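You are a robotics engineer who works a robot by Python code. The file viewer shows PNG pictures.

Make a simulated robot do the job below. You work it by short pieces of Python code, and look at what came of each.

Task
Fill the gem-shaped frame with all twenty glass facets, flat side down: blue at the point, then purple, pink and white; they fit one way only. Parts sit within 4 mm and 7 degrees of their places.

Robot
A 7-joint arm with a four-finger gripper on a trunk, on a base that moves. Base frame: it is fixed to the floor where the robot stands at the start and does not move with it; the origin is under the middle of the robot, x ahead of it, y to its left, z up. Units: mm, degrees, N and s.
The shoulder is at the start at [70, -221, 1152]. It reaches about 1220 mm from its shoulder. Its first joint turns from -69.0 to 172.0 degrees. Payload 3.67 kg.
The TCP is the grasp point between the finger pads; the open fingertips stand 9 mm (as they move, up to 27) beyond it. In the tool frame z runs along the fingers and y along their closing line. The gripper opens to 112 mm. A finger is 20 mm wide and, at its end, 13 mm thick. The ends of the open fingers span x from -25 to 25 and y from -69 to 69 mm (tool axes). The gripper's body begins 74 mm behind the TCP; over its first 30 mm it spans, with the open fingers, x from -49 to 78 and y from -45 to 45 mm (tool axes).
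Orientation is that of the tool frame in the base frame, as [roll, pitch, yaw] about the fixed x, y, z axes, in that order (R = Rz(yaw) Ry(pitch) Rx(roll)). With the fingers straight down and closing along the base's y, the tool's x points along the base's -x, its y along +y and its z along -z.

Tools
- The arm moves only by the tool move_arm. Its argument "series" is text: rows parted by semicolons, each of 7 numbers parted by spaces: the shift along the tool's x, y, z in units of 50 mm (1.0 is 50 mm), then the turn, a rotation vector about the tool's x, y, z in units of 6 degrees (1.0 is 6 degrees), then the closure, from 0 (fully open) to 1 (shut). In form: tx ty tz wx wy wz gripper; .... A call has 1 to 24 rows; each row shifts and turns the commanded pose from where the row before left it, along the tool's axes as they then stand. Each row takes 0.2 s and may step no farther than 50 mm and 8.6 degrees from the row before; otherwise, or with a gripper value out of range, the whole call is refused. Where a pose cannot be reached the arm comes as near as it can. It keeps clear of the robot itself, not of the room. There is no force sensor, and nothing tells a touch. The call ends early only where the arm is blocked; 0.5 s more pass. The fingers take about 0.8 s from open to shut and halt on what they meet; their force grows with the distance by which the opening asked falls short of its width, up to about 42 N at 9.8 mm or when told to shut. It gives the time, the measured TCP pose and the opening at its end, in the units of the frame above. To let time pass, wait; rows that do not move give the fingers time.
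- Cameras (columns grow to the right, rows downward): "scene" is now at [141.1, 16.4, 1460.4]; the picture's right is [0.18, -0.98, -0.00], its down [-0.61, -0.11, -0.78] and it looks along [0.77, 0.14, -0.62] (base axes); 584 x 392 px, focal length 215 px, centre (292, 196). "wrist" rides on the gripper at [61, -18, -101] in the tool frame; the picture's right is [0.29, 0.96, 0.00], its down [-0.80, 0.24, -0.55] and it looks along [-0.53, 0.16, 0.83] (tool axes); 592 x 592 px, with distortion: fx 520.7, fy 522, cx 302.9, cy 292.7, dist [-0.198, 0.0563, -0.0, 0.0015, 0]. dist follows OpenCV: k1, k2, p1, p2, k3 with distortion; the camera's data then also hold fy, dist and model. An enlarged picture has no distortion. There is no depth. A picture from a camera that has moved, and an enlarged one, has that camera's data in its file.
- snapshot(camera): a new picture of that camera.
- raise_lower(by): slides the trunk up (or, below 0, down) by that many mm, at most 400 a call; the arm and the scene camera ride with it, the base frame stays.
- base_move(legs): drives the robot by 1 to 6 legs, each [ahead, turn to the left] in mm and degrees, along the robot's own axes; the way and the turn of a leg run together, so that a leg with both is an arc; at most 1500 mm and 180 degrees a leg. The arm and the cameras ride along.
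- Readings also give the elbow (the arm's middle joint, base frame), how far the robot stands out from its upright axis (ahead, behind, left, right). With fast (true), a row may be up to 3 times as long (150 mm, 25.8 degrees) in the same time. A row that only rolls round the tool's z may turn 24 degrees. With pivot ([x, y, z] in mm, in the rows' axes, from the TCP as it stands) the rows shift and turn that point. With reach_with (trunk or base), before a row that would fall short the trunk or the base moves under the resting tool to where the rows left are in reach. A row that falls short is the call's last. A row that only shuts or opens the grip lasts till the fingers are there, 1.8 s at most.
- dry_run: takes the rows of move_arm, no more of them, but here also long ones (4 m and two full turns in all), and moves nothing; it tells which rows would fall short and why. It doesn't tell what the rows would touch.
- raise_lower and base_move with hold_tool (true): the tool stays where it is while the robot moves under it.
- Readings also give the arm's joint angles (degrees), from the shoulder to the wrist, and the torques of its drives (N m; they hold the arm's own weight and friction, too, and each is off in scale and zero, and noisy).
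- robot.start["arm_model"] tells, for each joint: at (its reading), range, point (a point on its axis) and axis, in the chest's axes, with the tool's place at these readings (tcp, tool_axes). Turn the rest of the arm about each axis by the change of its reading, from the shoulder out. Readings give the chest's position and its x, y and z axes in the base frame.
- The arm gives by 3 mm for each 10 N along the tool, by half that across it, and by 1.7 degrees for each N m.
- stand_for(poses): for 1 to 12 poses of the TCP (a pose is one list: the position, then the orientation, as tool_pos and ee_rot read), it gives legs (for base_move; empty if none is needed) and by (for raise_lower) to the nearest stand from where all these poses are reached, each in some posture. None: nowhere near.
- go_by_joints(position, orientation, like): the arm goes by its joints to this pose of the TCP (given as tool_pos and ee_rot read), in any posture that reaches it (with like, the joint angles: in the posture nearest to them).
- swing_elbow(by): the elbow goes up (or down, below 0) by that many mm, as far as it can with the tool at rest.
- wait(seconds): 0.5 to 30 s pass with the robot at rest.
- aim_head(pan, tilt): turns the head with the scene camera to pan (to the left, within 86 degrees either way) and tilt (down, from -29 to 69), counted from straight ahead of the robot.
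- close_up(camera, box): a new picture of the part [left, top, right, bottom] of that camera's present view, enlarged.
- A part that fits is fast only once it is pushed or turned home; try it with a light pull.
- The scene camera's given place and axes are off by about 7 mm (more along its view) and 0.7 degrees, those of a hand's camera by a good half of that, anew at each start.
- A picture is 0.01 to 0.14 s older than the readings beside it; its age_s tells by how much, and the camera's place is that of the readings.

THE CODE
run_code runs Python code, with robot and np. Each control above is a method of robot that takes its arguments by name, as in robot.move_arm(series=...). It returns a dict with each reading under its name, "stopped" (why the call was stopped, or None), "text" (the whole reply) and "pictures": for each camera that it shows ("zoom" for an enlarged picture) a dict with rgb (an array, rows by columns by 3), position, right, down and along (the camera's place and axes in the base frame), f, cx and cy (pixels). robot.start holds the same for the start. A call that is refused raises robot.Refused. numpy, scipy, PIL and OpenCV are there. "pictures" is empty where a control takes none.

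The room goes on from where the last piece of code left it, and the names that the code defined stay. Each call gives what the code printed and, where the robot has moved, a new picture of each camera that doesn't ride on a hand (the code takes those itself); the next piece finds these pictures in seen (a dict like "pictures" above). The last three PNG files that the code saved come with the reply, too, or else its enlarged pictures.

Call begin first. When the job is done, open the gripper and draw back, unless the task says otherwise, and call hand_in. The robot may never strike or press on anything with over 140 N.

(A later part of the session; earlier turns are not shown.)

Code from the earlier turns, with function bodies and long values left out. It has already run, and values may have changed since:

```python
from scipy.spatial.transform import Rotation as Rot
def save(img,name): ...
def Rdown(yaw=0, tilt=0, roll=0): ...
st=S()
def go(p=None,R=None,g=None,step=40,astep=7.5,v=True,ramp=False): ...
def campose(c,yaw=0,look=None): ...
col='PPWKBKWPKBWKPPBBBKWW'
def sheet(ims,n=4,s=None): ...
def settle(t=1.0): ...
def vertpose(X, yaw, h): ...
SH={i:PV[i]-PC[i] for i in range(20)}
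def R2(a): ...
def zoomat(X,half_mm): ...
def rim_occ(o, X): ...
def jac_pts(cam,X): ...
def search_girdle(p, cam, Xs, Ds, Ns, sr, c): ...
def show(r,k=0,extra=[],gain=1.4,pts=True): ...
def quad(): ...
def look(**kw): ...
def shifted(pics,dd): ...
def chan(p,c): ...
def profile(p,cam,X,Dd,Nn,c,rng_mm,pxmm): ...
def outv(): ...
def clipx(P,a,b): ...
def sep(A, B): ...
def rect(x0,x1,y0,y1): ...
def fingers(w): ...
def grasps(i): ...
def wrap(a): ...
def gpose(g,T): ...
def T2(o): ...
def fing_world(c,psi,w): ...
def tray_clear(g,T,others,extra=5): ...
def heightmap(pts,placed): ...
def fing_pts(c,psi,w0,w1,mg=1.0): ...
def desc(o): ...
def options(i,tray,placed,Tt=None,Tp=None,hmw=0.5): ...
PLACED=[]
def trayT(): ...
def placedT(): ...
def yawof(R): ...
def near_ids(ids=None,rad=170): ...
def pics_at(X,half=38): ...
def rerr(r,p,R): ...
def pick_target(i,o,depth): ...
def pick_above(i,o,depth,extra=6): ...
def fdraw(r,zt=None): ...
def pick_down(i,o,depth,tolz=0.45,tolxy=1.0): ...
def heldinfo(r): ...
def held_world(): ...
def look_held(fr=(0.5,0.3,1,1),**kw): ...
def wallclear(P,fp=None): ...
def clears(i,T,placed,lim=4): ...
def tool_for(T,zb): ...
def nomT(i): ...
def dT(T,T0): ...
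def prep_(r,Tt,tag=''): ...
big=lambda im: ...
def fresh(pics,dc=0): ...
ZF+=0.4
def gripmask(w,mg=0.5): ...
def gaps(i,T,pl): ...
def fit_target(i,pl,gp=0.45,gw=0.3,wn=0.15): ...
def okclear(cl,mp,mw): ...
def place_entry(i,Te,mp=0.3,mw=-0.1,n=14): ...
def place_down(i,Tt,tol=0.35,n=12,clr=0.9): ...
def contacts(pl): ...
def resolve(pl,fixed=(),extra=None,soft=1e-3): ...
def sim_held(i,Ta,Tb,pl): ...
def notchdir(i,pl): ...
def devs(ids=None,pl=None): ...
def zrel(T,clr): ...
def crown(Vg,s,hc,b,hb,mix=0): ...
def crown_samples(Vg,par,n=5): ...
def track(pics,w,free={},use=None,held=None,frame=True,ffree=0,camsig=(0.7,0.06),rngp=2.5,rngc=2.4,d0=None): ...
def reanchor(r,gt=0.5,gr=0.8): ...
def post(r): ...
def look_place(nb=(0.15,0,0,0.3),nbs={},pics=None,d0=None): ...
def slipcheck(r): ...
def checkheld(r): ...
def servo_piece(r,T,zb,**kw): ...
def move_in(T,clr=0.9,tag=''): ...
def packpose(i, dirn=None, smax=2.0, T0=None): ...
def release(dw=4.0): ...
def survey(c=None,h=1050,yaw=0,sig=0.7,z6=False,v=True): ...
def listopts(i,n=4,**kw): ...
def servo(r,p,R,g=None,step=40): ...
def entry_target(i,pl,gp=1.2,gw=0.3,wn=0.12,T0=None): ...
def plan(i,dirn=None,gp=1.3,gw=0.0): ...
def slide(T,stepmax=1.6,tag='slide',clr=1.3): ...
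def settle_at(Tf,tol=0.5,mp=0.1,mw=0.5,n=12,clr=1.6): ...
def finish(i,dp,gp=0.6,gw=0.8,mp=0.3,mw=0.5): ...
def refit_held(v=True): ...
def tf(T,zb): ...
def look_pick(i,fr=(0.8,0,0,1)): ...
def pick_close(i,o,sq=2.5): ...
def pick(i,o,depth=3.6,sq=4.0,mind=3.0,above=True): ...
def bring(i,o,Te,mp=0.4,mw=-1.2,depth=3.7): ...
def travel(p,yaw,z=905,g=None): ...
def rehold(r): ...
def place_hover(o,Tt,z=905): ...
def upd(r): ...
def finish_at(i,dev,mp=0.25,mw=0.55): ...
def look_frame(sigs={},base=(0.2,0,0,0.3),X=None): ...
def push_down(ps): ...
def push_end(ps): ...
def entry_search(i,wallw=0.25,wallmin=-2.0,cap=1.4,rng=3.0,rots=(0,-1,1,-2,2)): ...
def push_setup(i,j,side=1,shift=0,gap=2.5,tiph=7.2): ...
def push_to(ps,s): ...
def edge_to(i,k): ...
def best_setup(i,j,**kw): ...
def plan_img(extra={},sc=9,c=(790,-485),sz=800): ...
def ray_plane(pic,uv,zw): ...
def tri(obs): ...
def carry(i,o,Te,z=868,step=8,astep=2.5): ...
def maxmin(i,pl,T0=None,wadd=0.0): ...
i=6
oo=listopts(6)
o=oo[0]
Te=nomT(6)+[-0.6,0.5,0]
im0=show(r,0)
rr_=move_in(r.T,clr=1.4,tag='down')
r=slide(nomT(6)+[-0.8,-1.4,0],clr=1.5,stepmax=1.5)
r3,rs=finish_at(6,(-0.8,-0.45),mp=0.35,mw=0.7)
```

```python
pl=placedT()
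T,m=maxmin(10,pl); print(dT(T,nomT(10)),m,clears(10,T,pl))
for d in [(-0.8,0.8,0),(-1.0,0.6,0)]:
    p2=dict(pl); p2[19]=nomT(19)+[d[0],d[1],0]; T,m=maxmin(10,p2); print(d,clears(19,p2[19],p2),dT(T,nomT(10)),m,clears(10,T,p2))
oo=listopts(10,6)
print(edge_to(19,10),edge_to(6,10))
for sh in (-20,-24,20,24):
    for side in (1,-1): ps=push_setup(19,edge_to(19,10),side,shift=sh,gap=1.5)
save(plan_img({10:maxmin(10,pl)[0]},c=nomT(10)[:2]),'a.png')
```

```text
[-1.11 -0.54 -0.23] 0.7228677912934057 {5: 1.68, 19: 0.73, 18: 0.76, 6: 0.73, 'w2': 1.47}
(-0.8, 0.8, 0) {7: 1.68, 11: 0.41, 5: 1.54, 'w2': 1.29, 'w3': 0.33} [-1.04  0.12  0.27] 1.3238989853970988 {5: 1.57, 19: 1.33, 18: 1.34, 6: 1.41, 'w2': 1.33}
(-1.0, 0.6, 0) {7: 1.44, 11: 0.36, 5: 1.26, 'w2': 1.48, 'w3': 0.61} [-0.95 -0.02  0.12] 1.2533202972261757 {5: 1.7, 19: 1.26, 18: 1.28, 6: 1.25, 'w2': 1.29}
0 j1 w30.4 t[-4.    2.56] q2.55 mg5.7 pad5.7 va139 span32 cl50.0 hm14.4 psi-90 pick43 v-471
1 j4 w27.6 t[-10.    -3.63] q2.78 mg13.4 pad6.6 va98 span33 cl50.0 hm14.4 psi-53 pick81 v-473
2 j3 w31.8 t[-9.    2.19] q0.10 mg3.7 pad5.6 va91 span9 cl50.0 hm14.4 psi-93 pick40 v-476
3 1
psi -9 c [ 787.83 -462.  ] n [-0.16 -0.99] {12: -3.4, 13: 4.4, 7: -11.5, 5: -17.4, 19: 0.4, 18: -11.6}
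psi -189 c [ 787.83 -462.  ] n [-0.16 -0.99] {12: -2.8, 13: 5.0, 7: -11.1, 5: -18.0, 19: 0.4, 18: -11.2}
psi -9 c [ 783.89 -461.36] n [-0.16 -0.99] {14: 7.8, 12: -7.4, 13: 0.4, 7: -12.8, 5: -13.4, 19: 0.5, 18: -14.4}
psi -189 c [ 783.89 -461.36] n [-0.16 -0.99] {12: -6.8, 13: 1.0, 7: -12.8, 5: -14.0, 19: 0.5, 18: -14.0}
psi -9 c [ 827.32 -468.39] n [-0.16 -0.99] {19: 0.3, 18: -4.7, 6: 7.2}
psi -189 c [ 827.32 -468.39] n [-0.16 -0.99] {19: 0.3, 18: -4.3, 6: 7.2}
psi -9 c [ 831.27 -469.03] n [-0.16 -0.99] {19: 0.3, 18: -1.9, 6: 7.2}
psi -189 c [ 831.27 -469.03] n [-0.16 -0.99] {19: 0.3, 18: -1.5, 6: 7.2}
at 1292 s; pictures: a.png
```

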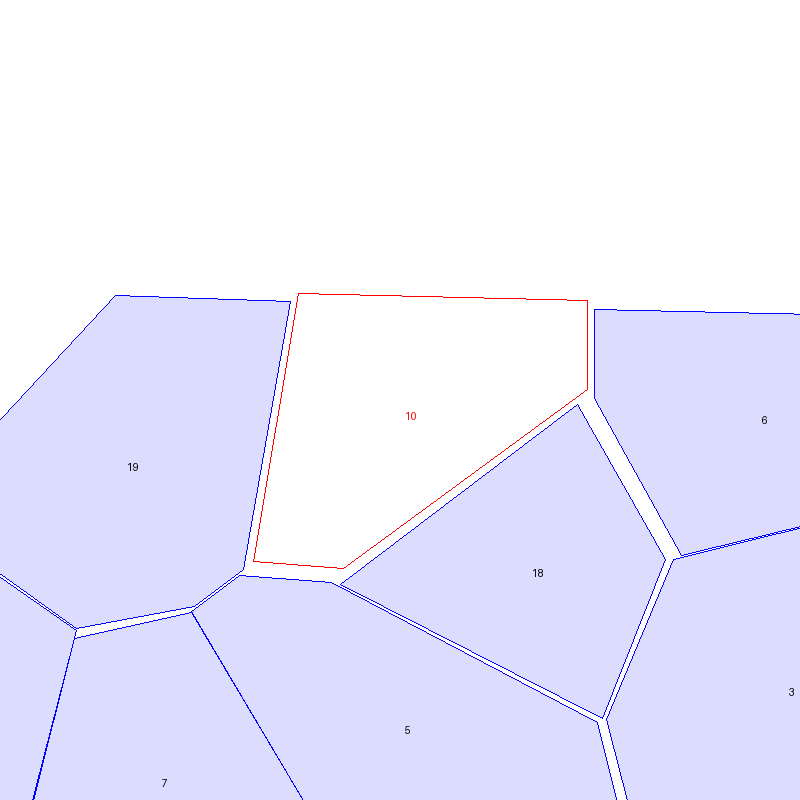

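```python
for sh in (-23,-22,22,23):
    ps=push_setup(6,1,-1,shift=sh,gap=1.8); ps=push_setup(6,1,1,shift=sh,gap=1.8)
pl=placedT(); T0=pl[6]; 
for d in (0.8,1.2,1.6):
    p2,pen=sim_held(6,T0,T0+[0.25*d,-d,0],{k:v for k,v in pl.items() if k!=6}); p2[6]=T0+[0.25*d,-d,0]
    print(d,pen,{k:dT(p2[k],nomT(k)).round(1) for k in p2 if np.linalg.norm(p2[k][:2]-pl[k][:2])>0.1},maxmin(10,p2)[1],maxmin(10,p2,wadd=3)[1])
```

```text
psi 0 c [ 841.68 -474.49] n [-0.01  1.  ] {19: 7.1, 18: 3.3, 6: 0.6}
psi -180 c [ 841.68 -474.49] n [-0.01  1.  ] {19: 7.1, 18: 3.9, 6: 0.6}
psi 0 c [ 840.68 -474.5 ] n [-0.01  1.  ] {19: 7.1, 18: 2.3, 6: 0.6}
psi -180 c [ 840.68 -474.5 ] n [-0.01  1.  ] {19: 7.1, 18: 2.9, 6: 0.6}
psi 0 c [ 796.68 -474.8 ] n [-0.01  1.  ] {15: 5.7, 12: 6.4, 7: 6.2, 5: -18.2, 3: 1.7, 19: 7.6, 18: -11.2, 6: 0.6}
psi -180 c [ 796.68 -474.8 ] n [-0.01  1.  ] {15: 6.2, 12: 7.0, 7: 6.5, 5: -17.7, 3: 1.7, 19: 7.5, 18: -11.7, 6: 0.6}
psi 0 c [ 795.68 -474.81] n [-0.01  1.  ] {15: 4.9, 12: 5.4, 7: 5.7, 5: -19.1, 3: 1.7, 19: 7.8, 18: -10.9, 6: 0.6}
psi -180 c [ 795.68 -474.81] n [-0.01  1.  ] {15: 5.4, 12: 6.0, 7: 6.0, 5: -18.5, 3: 1.7, 19: 7.7, 18: -10.8, 6: 0.6}
0.8 0.0006940559509314877 {4: array([-0.6,  0. ,  0.1]), 9: array([-0.8, -0.1, -0. ]), 16: array([-1.1,  0.4,  0.1]), 15: array([-1.3,  0. , -0.1]), 14: array([-1.3, -0.5,  0. ]), 11: array([-1.3, -0.6, -0. ]), 8: array([-0.4, -0.1, -0. ]), 17: array([-1.5, -0.3, -0.1]), 2: array([-2. , -0.8, -0.1]), 6: array([-2. , -1.4, -0.1])} 0.966353790026722 1.0500600364409198
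1.2 0.0005086327073259389 {4: array([-0.6,  0. ,  0.1]), 9: array([-0.8, -0.1, -0. ]), 16: array([-1.1,  0.4,  0.1]), 15: array([-1.3,  0. , -0.1]), 14: array([-1.3, -0.5,  0. ]), 11: array([-1.3, -0.6, -0. ]), 8: array([-0.3, -0.2, -0. ]), 17: array([-1.7, -0.2, -0.1]), 2: array([-1.8, -1.2, -0.1]), 6: array([-1.9, -1.8, -0.1])} 0.9663539067285835 1.1857603448740575
1.6 0.0006098041261588016 {4: array([-0.6,  0. ,  0.1]), 9: array([-0.8, -0.1, -0. ]), 16: array([-1.1,  0.4,  0.1]), 15: array([-1.3,  0. , -0.1]), 14: array([-1.3, -0.5,  0. ]), 11: array([-1.3, -0.6, -0. ]), 8: array([-0.2, -0.3, -0. ]), 17: array([-1.9, -0.2, -0.1]), 2: array([-1.6, -1.6, -0.1]), 6: array([-1.8, -2.2, -0.1])} 0.9663539067287806 1.3808107929100006
at 1292 s; pictures: none, as the robot has not moved
```

```python
ps=push_setup(6,1,-1,shift=-22.7,gap=2.6)
r=push_down(ps)
for s in (2.6,3.6): r=push_to(ps,s)
save(show(r,0),'a.png')
```

```text
psi 0 c [ 841.37 -473.69] n [-0.01  1.  ] {19: 6.3, 18: 3.0, 6: 1.4}
down [ 0.76 -0.   10.63] tip 17.8
down [ 0.33  1.34 10.15] tip 17.3
down [ 0.15 -0.34  2.67] tip 9.9
down [0.69 0.19 0.06] tip 7.3
s 2.9 tip 7.8 face gap 0.43 {6: (-2.2, -0.7, -0.2)} {3: 0.14, 2: 0.17, 18: 1.81, 'w2': 2.48} (26, 1.0, 41) e [ 4.36  1.72 -0.54]
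s 3.2 tip 7.3 face gap 0.65 {6: (-2.0, -1.1, -0.3)} {3: 0.13, 2: -0.22, 18: 2.31, 'w2': 2.28} (27, 0.67, 42) e [ 5.02  2.2  -0.5 ]
at 1305 s; pictures: scene, a.png
```

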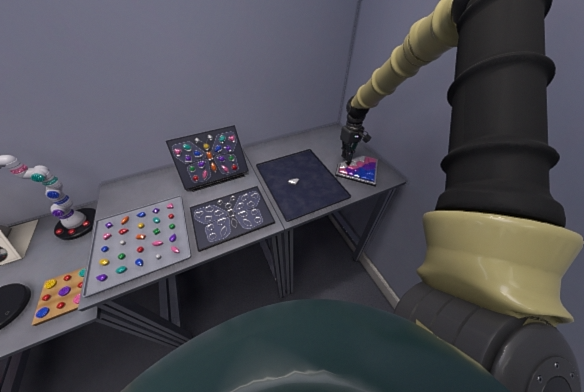

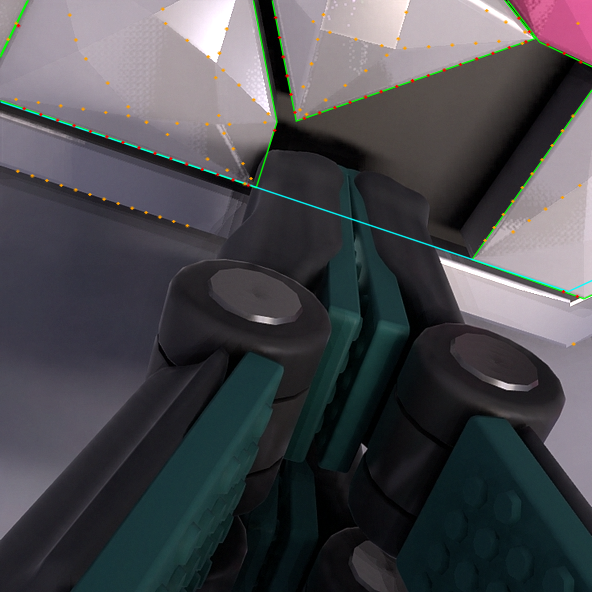

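```python
r=push_to(ps,3.8)
go(st.p+np.r_[ps.n*2.5,0],v=False); go(st.p+[0,0,12],v=False,step=6)
rs=survey(v=False); print(devs()); pl=placedT()
T,m=maxmin(10,pl); print(dT(T,nomT(10)),m,clears(10,T,pl))
T,m=maxmin(10,pl,wadd=1.0); print(dT(T,nomT(10)),m,clears(10,T,pl))
save(rs.full['rgb'],'a.png')
```

```text
s 3.4 tip 7.5 face gap 0.44 {6: (-2.0, -1.1, -0.3)} {3: 0.14, 2: -0.21, 18: 2.3, 'w2': 2.27} (26, 0.65, 42) e [ 4.94  2.51 -0.24]
frame shift [ 0.76 -0.07] -0.33
{4: (-0.9, 0.3, 0.2), 9: (-1.0, 0.2, 0.1), 16: (-1.5, 0.9, 0.1), 15: (-1.6, -0.0, 0.4), 14: (-1.5, -0.4, 0.0), 1: (-1.8, 0.1, 0.1), 0: (-1.4, 0.7, -0.1), 12: (-2.0, -0.3, -0.0), 13: (-1.5, -1.3, 0.1), 7: (-1.8, 0.2, 0.4), 11: (-1.4, -0.5, 0.2), 5: (-2.0, 0.8, 0.1), 3: (-1.9, 0.4, -0.1), 8: (-0.6, -0.0, -0.2), 17: (-1.3, -0.5, -0.1), 2: (-2.1, -0.5, -0.1), 19: (-1.7, -0.1, -0.8), 18: (-2.4, 0.6, 0.6), 6: (-2.1, -1.2, -0.2)}
[-0.6  -0.9  -0.14] 0.9745273492383072 {5: 2.21, 19: 0.99, 18: 1.01, 6: 0.98, 'w2': 0.98}
[-0.51 -0.88 -0.35] 0.9812975893426225 {5: 2.33, 19: 0.99, 18: 1.04, 6: 0.99, 'w2': 0.84}
at 1313 s; pictures: scene, a.png
```

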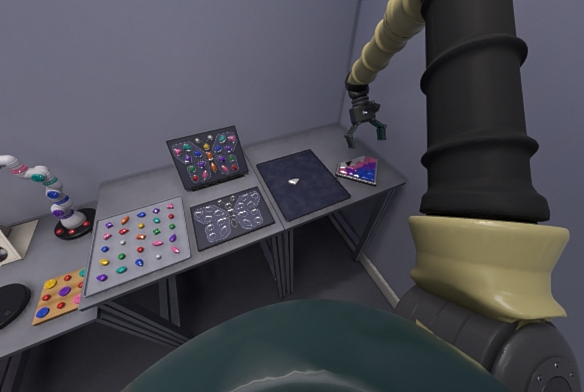

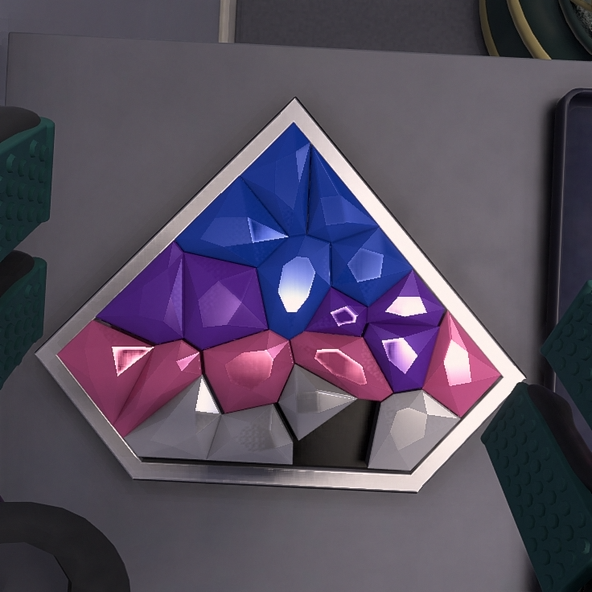

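```python
for o in options(10,trayT(),placedT()):
    if o['q']>2.2: print(desc(o),o['flip'])
P=SH[10]; print(P)
```

```text
j1 w30.4 t[-4.    2.56] q2.55 mg5.7 pad5.7 va139 span32 cl50.0 hm14.4 psi-90 pick43 v-471 1
j1 w30.4 t[-5.    2.56] q2.55 mg5.7 pad6.7 va139 span32 cl50.0 hm14.4 psi-90 pick43 v-472 1
j1 w30.4 t[-6.    2.56] q2.55 mg5.7 pad7.7 va139 span32 cl50.0 hm14.4 psi-90 pick43 v-473 1
j1 w30.4 t[-7.    2.56] q2.55 mg5.7 pad8.7 va139 span32 cl50.0 hm14.4 psi-90 pick43 v-474 1
j1 w30.4 t[-8.    2.56] q2.55 mg5.7 pad9.7 va139 span32 cl50.0 hm14.4 psi-90 pick43 v-475 1
j1 w30.4 t[-9.    2.56] q2.55 mg5.7 pad9.3 va139 span32 cl50.0 hm14.4 psi-90 pick43 v-476 1
j1 w30.4 t[-10.     2.56] q2.55 mg5.7 pad8.3 va139 span32 cl50.0 hm14.4 psi-90 pick43 v-477 1
j1 w30.4 t[-11.     2.56] q2.55 mg5.7 pad7.3 va139 span32 cl50.0 hm14.4 psi-90 pick43 v-478 1
j1 w30.4 t[-12.     2.56] q2.55 mg5.7 pad6.3 va139 span32 cl50.0 hm14.4 psi-90 pick43 v-479 1
j4 w27.6 t[-10.    -3.63] q2.78 mg13.4 pad6.6 va98 span33 cl50.0 hm14.4 psi-53 pick81 v-473 0
j4 w27.6 t[-9.   -3.63] q2.78 mg14.0 pad5.6 va98 span33 cl50.0 hm14.4 psi-53 pick81 v-472 0
j1 w30.4 t[-3.    2.56] q2.52 mg5.7 pad4.7 va139 span32 cl50.0 hm14.4 psi-90 pick43 v-470 1
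j4 w27.6 t[-8.   -3.63] q2.73 mg14.0 pad4.6 va98 span33 cl50.0 hm14.4 psi-53 pick81 v-471 0
j1 w30.4 t[18.    2.56] q2.42 mg5.7 pad6.3 va139 span19 cl50.0 hm14.4 psi-90 pick43 v-449 1
j4 w27.6 t[-16.    -3.63] q2.66 mg7.4 pad7.4 va98 span20 cl50.0 hm14.4 psi-53 pick81 v-477 0
j4 w27.6 t[-15.    -3.63] q2.66 mg8.4 pad8.4 va98 span20 cl50.0 hm14.4 psi-53 pick81 v-477 0
j4 w27.6 t[-14.    -3.63] q2.66 mg9.4 pad9.4 va98 span20 cl50.0 hm14.4 psi-53 pick81 v-476 0
j4 w27.6 t[-13.    -3.63] q2.66 mg9.6 pad9.6 va98 span20 cl50.0 hm14.4 psi-53 pick81 v-475 0
j4 w27.6 t[-12.    -3.63] q2.66 mg8.6 pad8.6 va98 span20 cl50.0 hm14.4 psi-53 pick81 v-474 0
j4 w27.6 t[-11.    -3.63] q2.66 mg7.6 pad7.6 va98 span20 cl50.0 hm14.4 psi-53 pick81 v-473 0
j4 w27.6 t[14.   -3.63] q2.66 mg7.4 pad7.4 va98 span20 cl50.0 hm14.4 psi-53 pick81 v-453 0
j4 w27.6 t[15.   -3.63] q2.66 mg8.4 pad8.4 va98 span20 cl50.0 hm14.4 psi-53 pick81 v-452 0
j4 w27.6 t[16.   -3.63] q2.66 mg9.4 pad9.4 va98 span20 cl50.0 hm14.4 psi-53 pick81 v-452 0
j4 w27.6 t[17.   -3.63] q2.66 mg9.6 pad9.6 va98 span20 cl50.0 hm14.4 psi-53 pick81 v-451 0
j4 w27.6 t[18.   -3.63] q2.66 mg8.6 pad8.6 va98 span20 cl50.0 hm14.4 psi-53 pick81 v-450 0
j4 w27.6 t[19.   -3.63] q2.66 mg7.6 pad7.6 va98 span20 cl50.0 hm14.4 psi-53 pick81 v-449 0
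j1 w30.4 t[-2.    2.56] q2.40 mg5.7 pad3.7 va139 span32 cl50.0 hm14.4 psi-90 pick43 v-469 1
j1 w30.4 t[19.    2.56] q2.40 mg5.7 pad7.3 va139 span18 cl50.0 hm14.4 psi-90 pick43 v-448 1
j1 w30.4 t[17.    2.56] q2.37 mg5.3 pad5.3 va139 span20 cl50.0 hm14.4 psi-90 pick43 v-450 1
j1 w30.4 t[-13.     2.56] q2.37 mg5.3 pad5.3 va139 span20 cl50.0 hm14.4 psi-90 pick43 v-480 1
j1 w30.4 t[20.    2.56] q2.37 mg5.7 pad8.3 va139 span17 cl50.0 hm14.4 psi-90 pick43 v-447 1
j4 w27.6 t[-7.   -3.63] q2.61 mg14.0 pad3.6 va98 span33 cl50.0 hm14.4 psi-53 pick81 v-470 0
j4 w27.6 t[20.   -3.63] q2.60 mg6.6 pad6.6 va98 span20 cl50.0 hm14.4 psi-53 pick81 v-448 0
j4 w27.6 t[-17.    -3.63] q2.57 mg6.4 pad6.4 va98 span20 cl50.0 hm14.4 psi-53 pick81 v-478 0
j4 w27.6 t[13.   -3.63] q2.57 mg6.4 pad6.4 va98 span20 cl50.0 hm14.4 psi-53 pick81 v-454 0
j1 w30.4 t[-1.    2.56] q2.28 mg5.7 pad2.7 va139 span32 cl50.0 hm14.4 psi-90 pick43 v-468 1
j4 w27.6 t[-6.   -3.63] q2.49 mg14.0 pad2.6 va98 span33 cl50.0 hm14.4 psi-53 pick81 v-469 0
j4 w27.6 t[-18.    -3.63] q2.43 mg5.4 pad5.4 va98 span20 cl50.0 hm14.4 psi-53 pick81 v-479 0
j4 w27.6 t[12.   -3.63] q2.43 mg5.4 pad5.4 va98 span20 cl50.0 hm14.4 psi-53 pick81 v-455 0
j4 w27.6 t[-19.    -3.63] q2.21 mg4.4 pad4.4 va98 span20 cl50.0 hm14.4 psi-53 pick81 v-480 0
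j4 w27.6 t[11.   -3.63] q2.21 mg4.4 pad4.4 va98 span20 cl50.0 hm14.4 psi-53 pick81 v-456 0
[[ 12.69  16.08]
 [  5.68  22.98]
 [-17.5    0.71]
 [  0.09 -23.8 ]
 [  7.66 -17.27]]
at 1313 s; pictures: none, as the robot has not moved
```

```python
i=10
o=[o for o in options(10,trayT(),placedT()) if o['j']==4 and o['flip']==0 and abs(o['t'][0]+15)<0.1][0]; print(desc(o))
Te=nomT(10)+[-0.6,-0.9,np.radians(-0.1)]
travel([790,-260,905],-10,g=0)
r=pick(i,o,4.3,mind=3.95)
settle(1.5); r=look_held(fr=(0.5,0.05,0.5,1),frame=False,use=[]); print(heldinfo(r),st.last['width']); im0=show(r,0)
carry(i,o,Te)
r=place_hover(o,Te,z=868)
save(sheet([im0,show(r,0)],2),'a.png')
```

```text
j4 w27.6 t[-15.    -3.63] q2.66 mg8.4 pad8.4 va98 span20 cl50.0 hm14.4 psi-53 pick81 v-477
above [-1.87  1.37 10.39] [-0.14  0.1   0.55] (17, 1.0, 48) 33.0
down 4 [-0.1   0.55  0.03] [0.26 0.36 0.28]
closed w 27.5 of 27.6 held t[15.52 -3.43 32.27] depth 4.58 tilt [-0.26  0.4 ] q(16, 1.0, 53) moved [-0.58  0.04 -0.  ]
lifted held t[15.52 -3.43 32.27] depth 4.58 tilt [-0.3   0.37] q(16, 1.0, 46) 27.5
held t[15.53 -3.41 32.27] depth 4.58 tilt [-0.43  0.32] q(16, 1.0, 47) 27.5
turned held t[15.53 -3.44 32.27] depth 4.58 tilt [-0.35  0.33] q(16, 1.0, 47) 27.5
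slip [ 0.05 -0.01 -0.19] (16, 0.5, 47)
low dT [ 0.14 -0.07  0.39] zb 19.28 tip-hm 11.26 {5: 2.23, 19: 1.02, 18: 1.16, 6: 0.93, 'w2': 0.72} q (16, 0.69, 47) (34, 0.79, 0) slip [ 0.   -0.01  0.  ] w 27.5 tq 42.4
at 1360 s; pictures: scene, a.png
```

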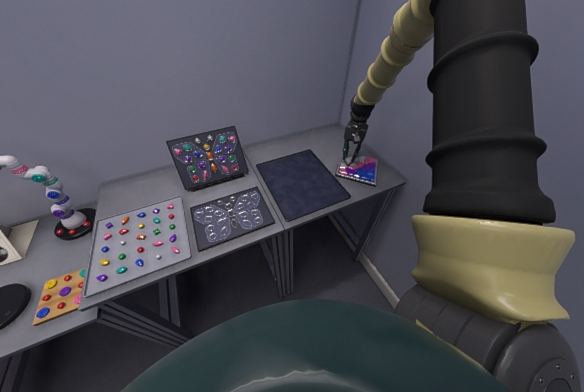

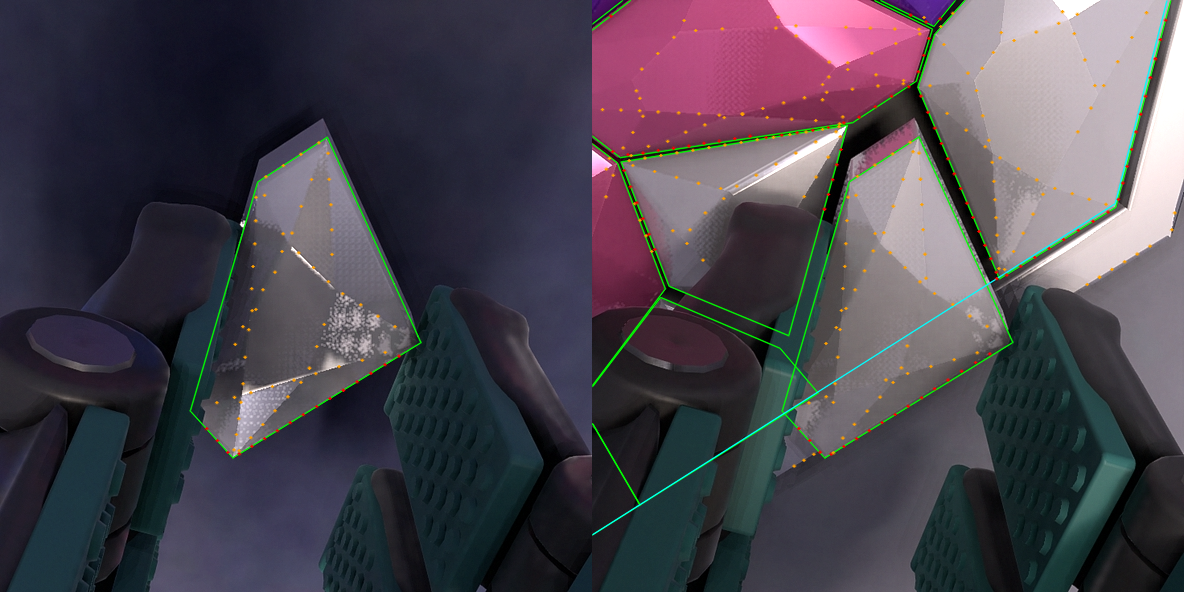

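```python
r=place_entry(i,Te,0.6,0.2)
rr_=move_in((r.T+Te)/2,clr=1.4,tag='down')
save(show(rr_,0),'a.png')
```

```text
entry2 dT [-0.22  0.26  0.36] zb 12.08 tip-hm 3.90 {5: 1.85, 19: 0.72, 18: 1.09, 6: 1.26, 'w2': 1.09} q (16, 0.94, 44) (42, 0.83, 0) slip [ 0.   -0.01  0.  ] w 27.5 tq 43.1
down dev [-0.56 -0.68  0.76] err [0.15 0.08] zb 9.7 clr 1.6 {5: 2.09, 19: 0.58, 18: 1.28, 6: 1.23, 'w2': 0.66} e [6.94 2.77 0.93] yaw -0.12 {4: (-0.6, 0.0, 0.1), 9: (-0.8, -0.1, -0.0), 16: (-1.1, 0.4, 0.1), 15: (-1.3, 0.0, -0.1), 14: (-1.3, -0.5, 0.0), 12: (-1.9, -0.4, 0.1), 13: (-1.5, -1.1, 0.7), 11: (-1.3, -0.6, -0.0), 5: (-2.3, 0.5, -0.4), 17: (-1.3, -0.4, -0.1), 19: (-1.6, -0.2, -0.8), 18: (-2.4, 0.6, 0.6), 6: (-2.1, -1.2, -0.2)}
at 1365 s; pictures: scene, a.png
```

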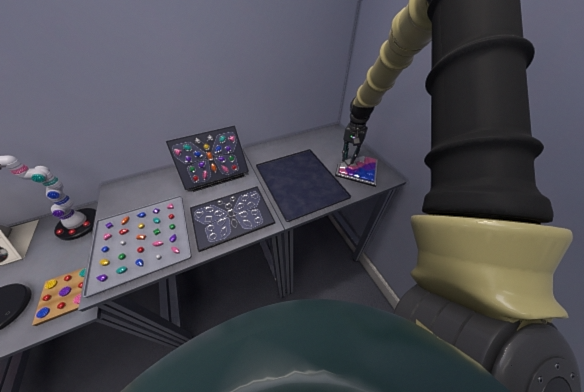

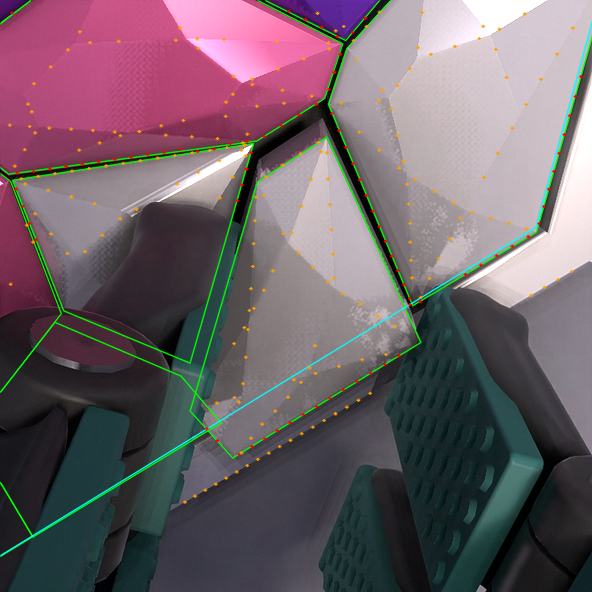

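```python
r3=release(); rs=survey(v=True)
save(sheet([show(r3,0),rs.full['rgb']],2),'a.png')
```

```text
released: moved [-0.97 -0.59 -3.98] z -0.05 tilt [ 0.04 -0.24] (16, 1.0, 40) tool moved [ 0.26 -0.87 -0.  ]
4 B dev [-0.95  0.31  0.24] {9: 0.46, 16: -0.06, 15: -0.12, 'w0': -0.1, 'w4': -0.45} (21, 1.0, 56) 
9 B dev [-1.    0.18  0.13] {4: 0.46, 15: 0.02, 14: -0.03, 'w4': -0.43} (22, 1.0, 36) 
16 B dev [-1.45  0.76  0.12] {4: -0.06, 15: -0.12, 1: 0.02, 0: 0.69, 'w0': -0.03} (37, 0.95, 40) 
15 B dev [-1.67 -0.08  0.32] {4: -0.12, 9: 0.02, 16: -0.12, 14: 0.33, 1: 0.59, 12: 0.17, 5: 0.71, 3: 0.17} (53, 0.53, 60) 
14 B dev [-1.49 -0.47  0.05] {9: -0.03, 15: 0.33, 12: 0.12, 13: 0.11, 'w4': -0.19} (33, 0.7, 50) 
1 P dev [-2.14 -0.08 -0.02] {16: 0.02, 15: 0.59, 0: -0.12, 3: 0.96, 17: 1.59} (36, 0.44, 32) 
0 P dev [-1.45  0.7  -0.07] {16: 0.69, 1: -0.12, 8: 1.72, 17: 0.57, 'w0': -0.01} (35, 0.97, 43) 
12 P dev [-2.02 -0.35  0.09] {15: 0.17, 14: 0.12, 13: -0.31, 7: 1.22, 5: 0.46} (14, 1.0, 10) 
13 P dev [-1.5  -1.32  0.14] {14: 0.11, 12: -0.31, 7: 0.27, 11: 1.3, 'w4': 0.42} (14, 0.86, 46) 
7 P dev [-1.87  0.18  0.31] {12: 1.22, 13: 0.27, 11: 0.05, 5: -0.06, 19: 0.67} (32, 0.88, 32) 
11 K dev [-1.47 -0.54  0.21] {13: 1.3, 7: 0.05, 19: 0.16, 'w3': 1.81, 'w4': -0.27} (29, 1.0, 35) 
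5 K dev [-2.03  0.78 -0.19] {15: 0.71, 12: 0.46, 7: -0.06, 3: 1.03, 19: 0.36, 18: -0.08, 10: 1.64} (51, 0.98, 37) 
3 K dev [-1.94  0.39 -0.07] {15: 0.17, 1: 0.96, 5: 1.03, 17: 1.58, 2: 1.37, 18: -0.03, 6: 0.21} (45, 0.84, 34) 
8 K dev [-0.62 -0.05 -0.16] {0: 1.72, 17: -0.09, 'w0': -0.11, 'w1': 0.7} (10, 1.0, 36) 
17 K dev [-1.28 -0.49 -0.11] {1: 1.59, 0: 0.57, 3: 1.58, 8: -0.09, 2: -0.04, 'w1': 0.75} (21, 0.67, 56) 
2 W dev [-2.16 -0.57 -0.13] {3: 1.37, 17: -0.04, 6: 0.36, 'w1': 1.31} (29, 0.86, 47) 
19 W dev [-1.65 -0.13 -0.86] {7: 0.67, 11: 0.16, 5: 0.36, 10: 0.69, 'w2': 2.09, 'w3': 1.36} (32, 1.0, 47) 
18 W dev [-2.97  0.2  -1.  ] {5: -0.08, 3: -0.03, 6: 1.87, 10: 0.29} (23, 1.0, 22) 
6 W dev [-2.06 -0.86 -0.27] {3: 0.21, 2: 0.36, 18: 1.87, 10: -0.31, 'w2': 2.33} (26, 1.0, 21) 
10 W dev [-1.56 -1.21 -3.32] {5: 1.64, 19: 0.69, 18: 0.29, 6: -0.31, 'w2': 1.28} (27, 1.0, 36) 
cam [ 0.77 -0.48  0.48 -0.05  0.01 -0.03] F (288, 0.96, 0)
frame shift [0.38 0.17] -0.31
at 1372 s; pictures: scene, a.png
```

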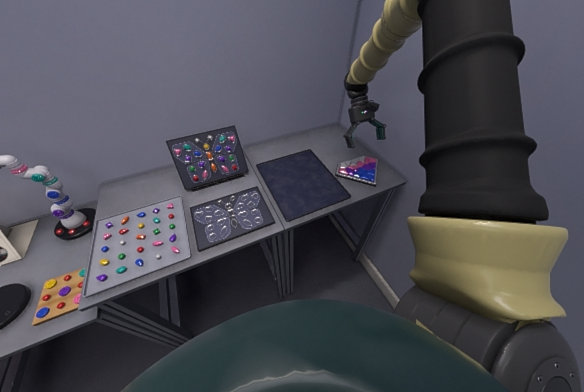

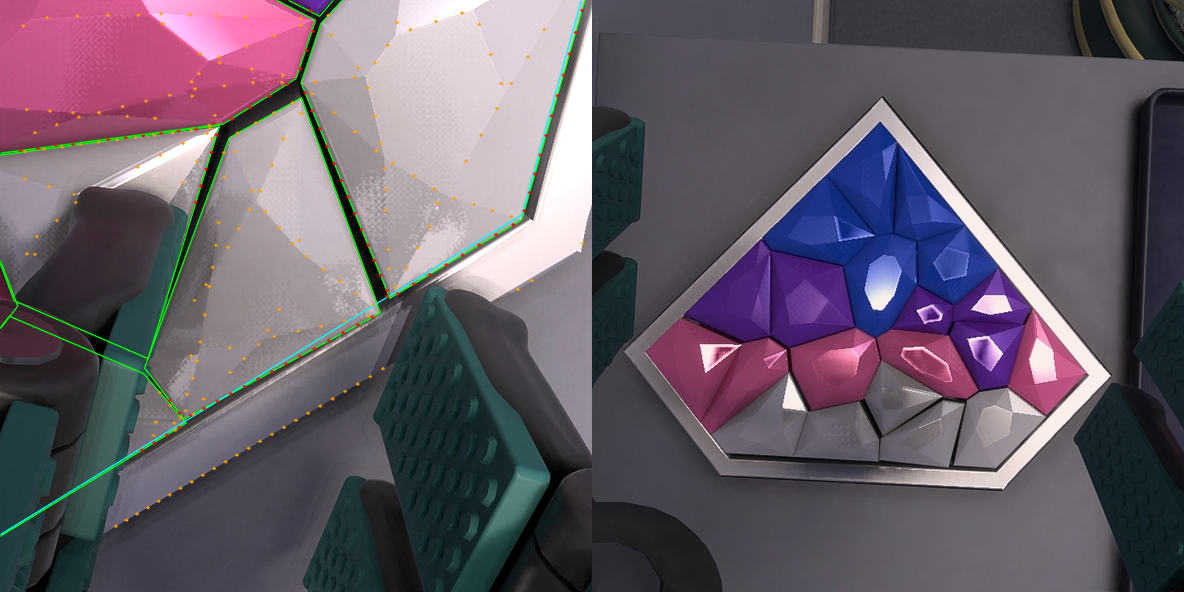

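```python
res=[]
def meas(r): return {k:np.r_[dT(T2(r.ob[k]),nomT(k)),r.ob[k][0][2]-ZF,np.degrees(np.arccos(min(1,r.ob[k][1][2,2])))] for k in PLACED}
ims=[]
for yaw,c in ((0,(765,-490)),(-70,(760,-485)),(-130,(760,-480))):
    r=survey(c=c,h=1050,yaw=yaw,z6=True,v=False); res.append(meas(r)); ims.append(r.full['rgb']); print(yaw,r.q.get('F'),r.d)
for k in PLACED: print(k,col[k],' | '.join('%5.1f %5.1f %5.1f z%5.1f t%4.1f'%tuple(m[k]) for m in res),' dist %.1f'%np.linalg.norm(np.mean([m[k][:2] for m in res],0)))
save(sheet(ims,3),'a.png')
```

```text
0 (258, 0.95, 0) [-0.27  0.67  1.32 -0.01  0.01 -0.02]
-70 (267, 0.94, 0) [-1.18  1.22 -0.07  0.02  0.06  0.13]
-130 (273, 0.85, 0) [ 1.59  1.58  1.09  0.07 -0.01 -0.01]
4 B  -1.0   0.2   0.3 z -0.2 t 0.7 |  -0.9   0.2   0.4 z  0.0 t 0.8 |  -0.9   0.4   0.4 z  0.0 t 0.9  dist 1.0
9 B  -1.1  -0.1   0.4 z -0.2 t 1.2 |  -0.8   0.3  -0.0 z -0.2 t 0.9 |  -0.8   0.5   0.1 z -0.3 t 0.3  dist 0.9
16 B  -1.4   0.7   0.0 z  0.1 t 0.6 |  -1.5   0.7  -0.0 z  0.2 t 0.5 |  -1.2   0.5   0.4 z -0.0 t 1.3  dist 1.5
15 B  -2.0  -0.0   0.3 z  0.2 t 1.3 |  -1.6  -0.4   0.6 z  0.1 t 1.3 |  -1.3  -0.3   0.4 z  0.0 t 1.7  dist 1.7
14 B  -1.5  -0.6   0.1 z  0.1 t 0.4 |  -1.5  -0.5   0.1 z  0.0 t 0.4 |  -1.4  -0.4   0.1 z -0.1 t 0.5  dist 1.5
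1 P  -2.2  -0.0  -0.1 z  0.4 t 1.9 |  -2.2   0.6  -0.3 z -0.0 t 1.9 |  -2.2   0.7  -0.3 z  0.1 t 1.8  dist 2.2
0 P  -1.4   0.7   0.0 z  0.1 t 0.7 |  -1.3   0.6   0.2 z  0.3 t 0.9 |  -1.3   0.6   0.2 z  0.3 t 1.1  dist 1.4
12 P  -2.1  -0.3   0.1 z  0.1 t 0.7 |  -2.1  -0.4   0.3 z  0.1 t 0.9 |  -2.2  -0.3   0.3 z  0.1 t 1.3  dist 2.1
13 P  -1.5  -1.3   0.1 z  0.1 t 0.4 |  -1.5  -1.3   0.2 z  0.1 t 0.4 |  -1.4  -1.2   0.1 z -0.0 t 0.3  dist 1.9
7 P  -1.7   0.1   0.0 z -0.0 t 1.4 |  -1.6   0.1   0.1 z -0.1 t 1.6 |  -1.7   0.2   0.2 z -0.1 t 1.5  dist 1.7
11 K  -1.3  -0.6  -0.1 z  0.0 t 1.3 |  -1.4  -0.6   0.0 z  0.0 t 1.0 |  -1.4  -0.6   0.0 z -0.1 t 1.1  dist 1.5
5 K  -2.2   0.9  -0.3 z  0.3 t 2.0 |  -2.1   0.8  -0.2 z -0.0 t 0.7 |  -2.3   1.0  -0.1 z  0.1 t 0.8  dist 2.4
3 K  -1.6   0.3   0.2 z -0.1 t 2.1 |  -1.6   0.3   0.1 z -0.1 t 1.5 |  -1.6   0.5   0.2 z -0.3 t 1.9  dist 1.6
8 K  -0.6  -0.1  -0.2 z -0.0 t 0.3 |  -0.7  -0.1  -0.3 z  0.1 t 0.2 |  -0.6  -0.0  -0.3 z  0.1 t 0.1  dist 0.6
17 K  -1.1  -0.5  -0.1 z -0.1 t 0.9 |  -1.2  -0.5  -0.1 z -0.0 t 0.6 |  -1.1  -0.5  -0.1 z -0.1 t 0.6  dist 1.2
2 W  -2.0  -0.4  -0.0 z -0.2 t 1.0 |  -2.0  -0.3   0.0 z -0.0 t 1.3 |  -1.9  -0.4  -0.1 z -0.2 t 0.8  dist 2.0
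19 W  -1.8  -0.1  -0.8 z  0.2 t 0.2 |  -1.7  -0.2  -0.8 z  0.3 t 0.2 |  -1.7  -0.0  -0.8 z  0.1 t 0.2  dist 1.7
18 W  -3.0   0.3  -0.9 z  0.1 t 0.3 |  -3.0   0.3  -1.0 z -0.1 t 0.1 |  -3.0   0.4  -0.9 z -0.1 t 0.1  dist 3.0
6 W  -2.0  -0.7   0.1 z -0.2 t 1.3 |  -2.0  -0.9   0.2 z -0.1 t 1.6 |  -2.0  -0.7   0.3 z -0.2 t 1.8  dist 2.1
10 W  -1.6  -1.2  -3.3 z  0.1 t 0.2 |  -1.5  -1.1  -3.3 z  0.0 t 0.2 |  -1.6  -1.1  -3.3 z -0.0 t 0.2  dist 1.9
at 1388 s; pictures: scene, a.png
```

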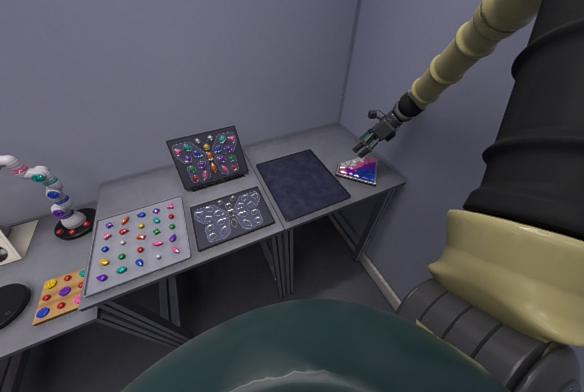

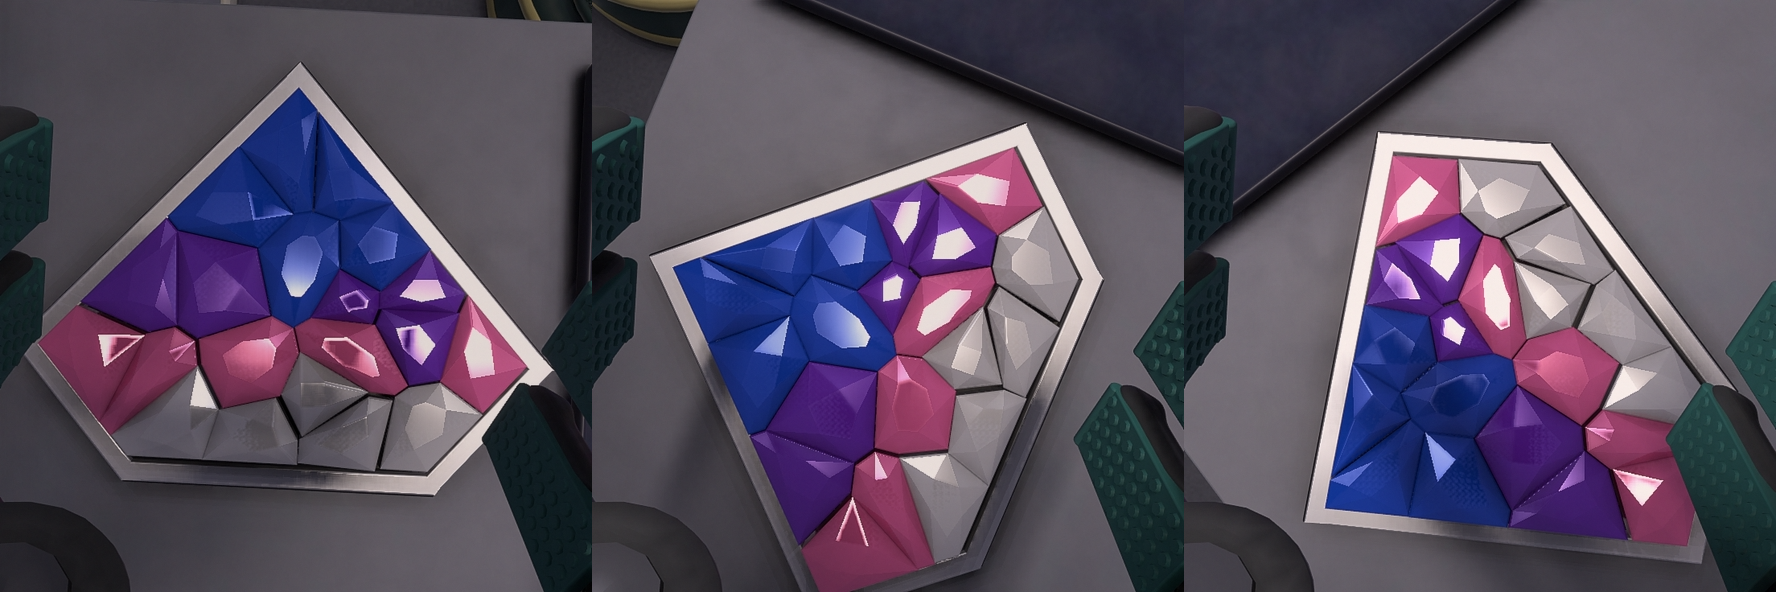

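```python
X=np.array([765,-490,822.])
ims=[]
p,R=vertpose(X,-110,110); print(p); go([st.p[0],st.p[1],935],v=False,step=20); go(p,R,v=False,step=25); st.yaw=-110; settle(0.8); ims.append(zoomat(X,95)['rgb'])
p,R=vertpose(X,-16,110); print(p); travel(p,-16,z=930); settle(0.8); ims.append(zoomat(X,95)['rgb'])
# flatter view from the robot's side
p,R=campose([X[0]-190,X[1]+30,X[2]+170],-9,look=X); print(p,Rot.from_matrix(R).as_euler('xyz',degrees=True))
if p[2]>880:
    go(p,R,v=False,step=25); settle(0.8); ims.append(zoomat(X,90)['rgb'])
save(sheet(ims,3),'a.png')
```

```text
[ 769.17 -412.78  932.  ]
[ 687.68 -491.23  932.  ]
[ 661.42 -473.78  910.27] [175.62  14.18 153.67]
at 1399 s; pictures: scene, a.png
```

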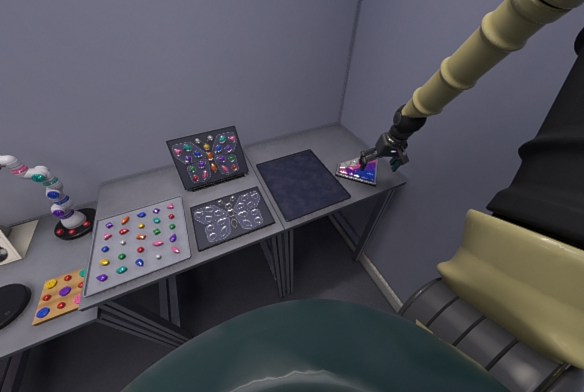

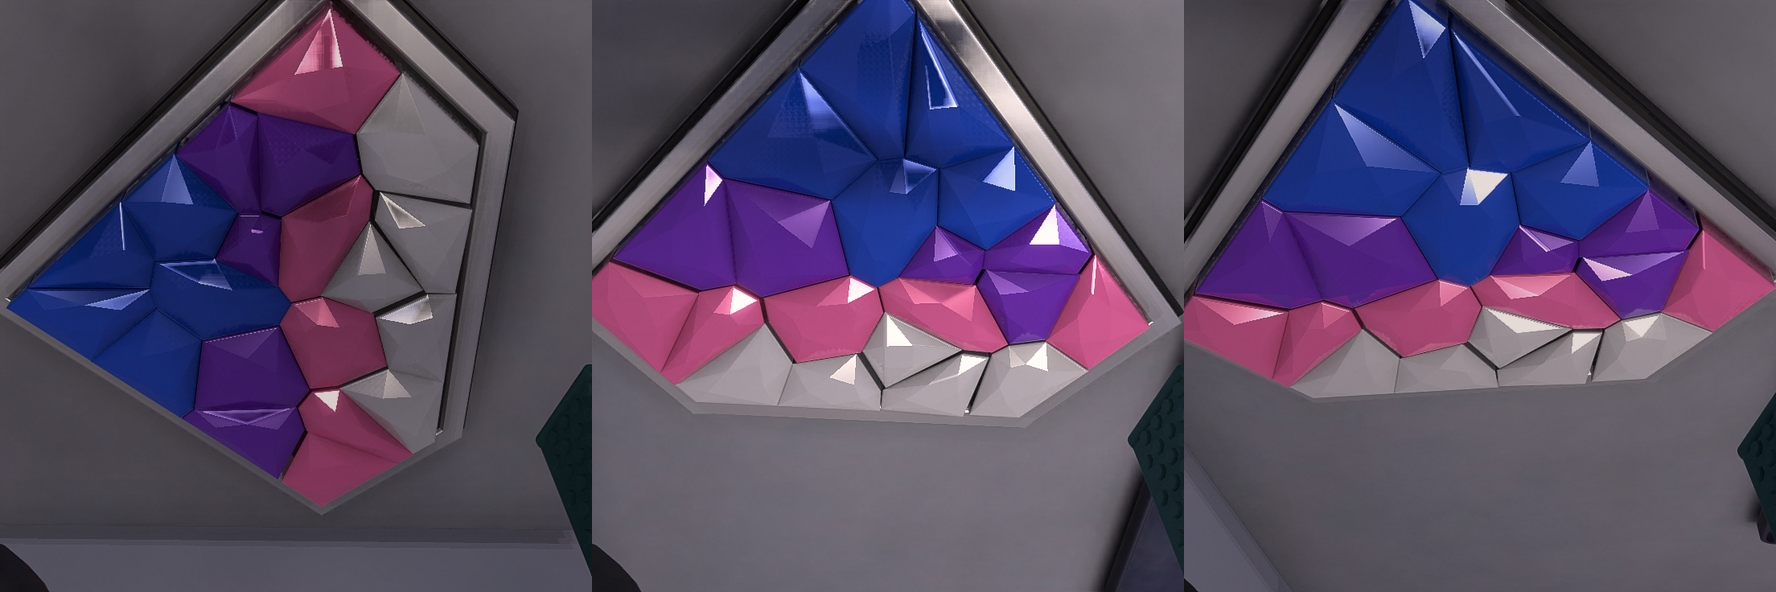

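```python
go([680,-440,980],Rdown(-16),g=0,v=False,step=25); go([700,-300,1040],None,g=0,v=True,step=30)
rw=robot.wait(seconds=2); print(rw['width'],rw['tool_pos'] if 'tool_pos' in rw else rw['text'])
s1=robot.snapshot(camera='scene')['pictures']['scene']; s0=robot.start['pictures']['scene']
z=robot.close_up(camera='scene',box=[320,145,395,195])['pictures']['zoom']
z2=robot.close_up(camera='scene',box=[0,110,400,340])['pictures']['zoom']
print(z['rgb'].shape,z2['rgb'].shape)
save(np.hstack([s0['rgb'],s1['rgb']]),'a.png'); save(z['rgb'],'b.png'); save(z2['rgb'],'c.png')
```

```text
at [ 700. -300. 1040.] err [-0.51 -3.94  3.  ] [0.46 0.91 1.4 ] w 112.0 q [161.4, 18.5, -13.0, 118.0, -19.2, -41.8, 10.2]
112.0 [761.5, -37.6, 1043.8]
(392, 584, 3) (392, 584, 3)
at 1404 s; pictures: scene, a.png, b.png, c.png
```

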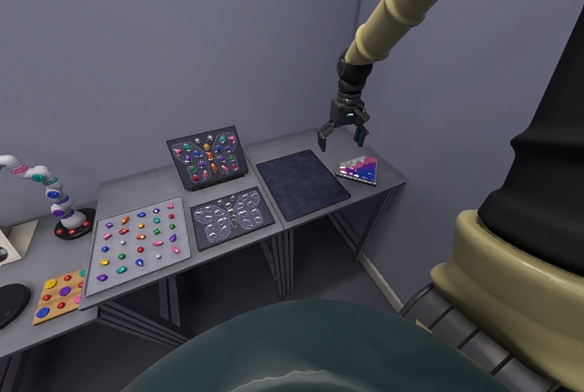

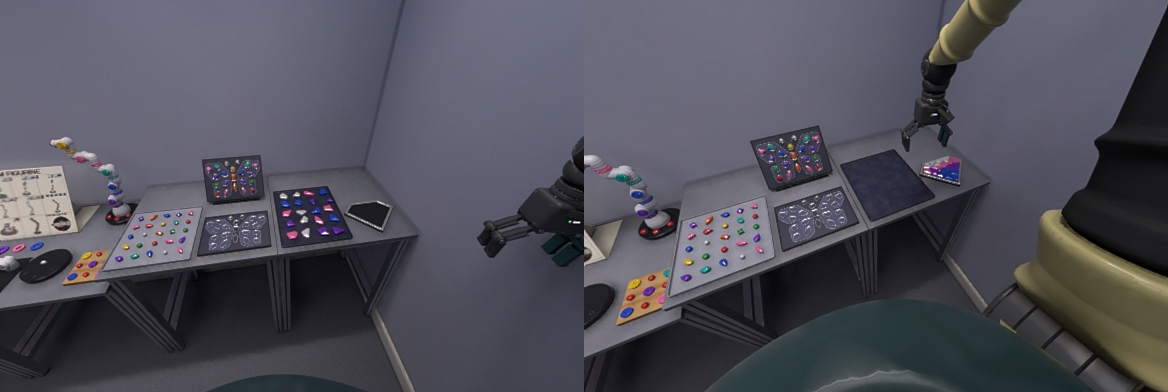

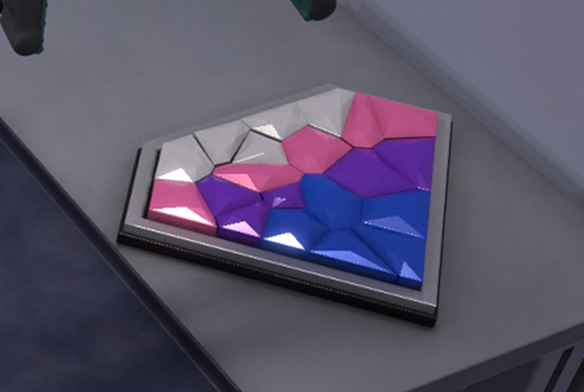

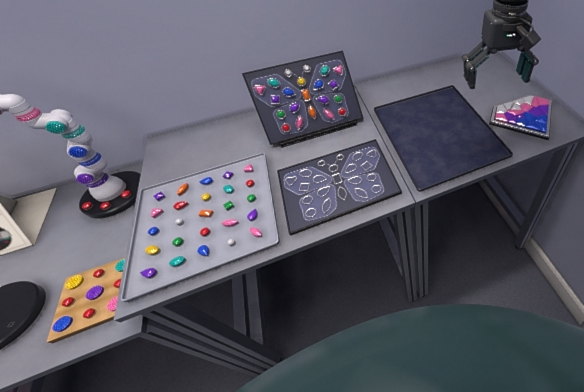

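Request:
hand_in()

```text
Handed in.
```

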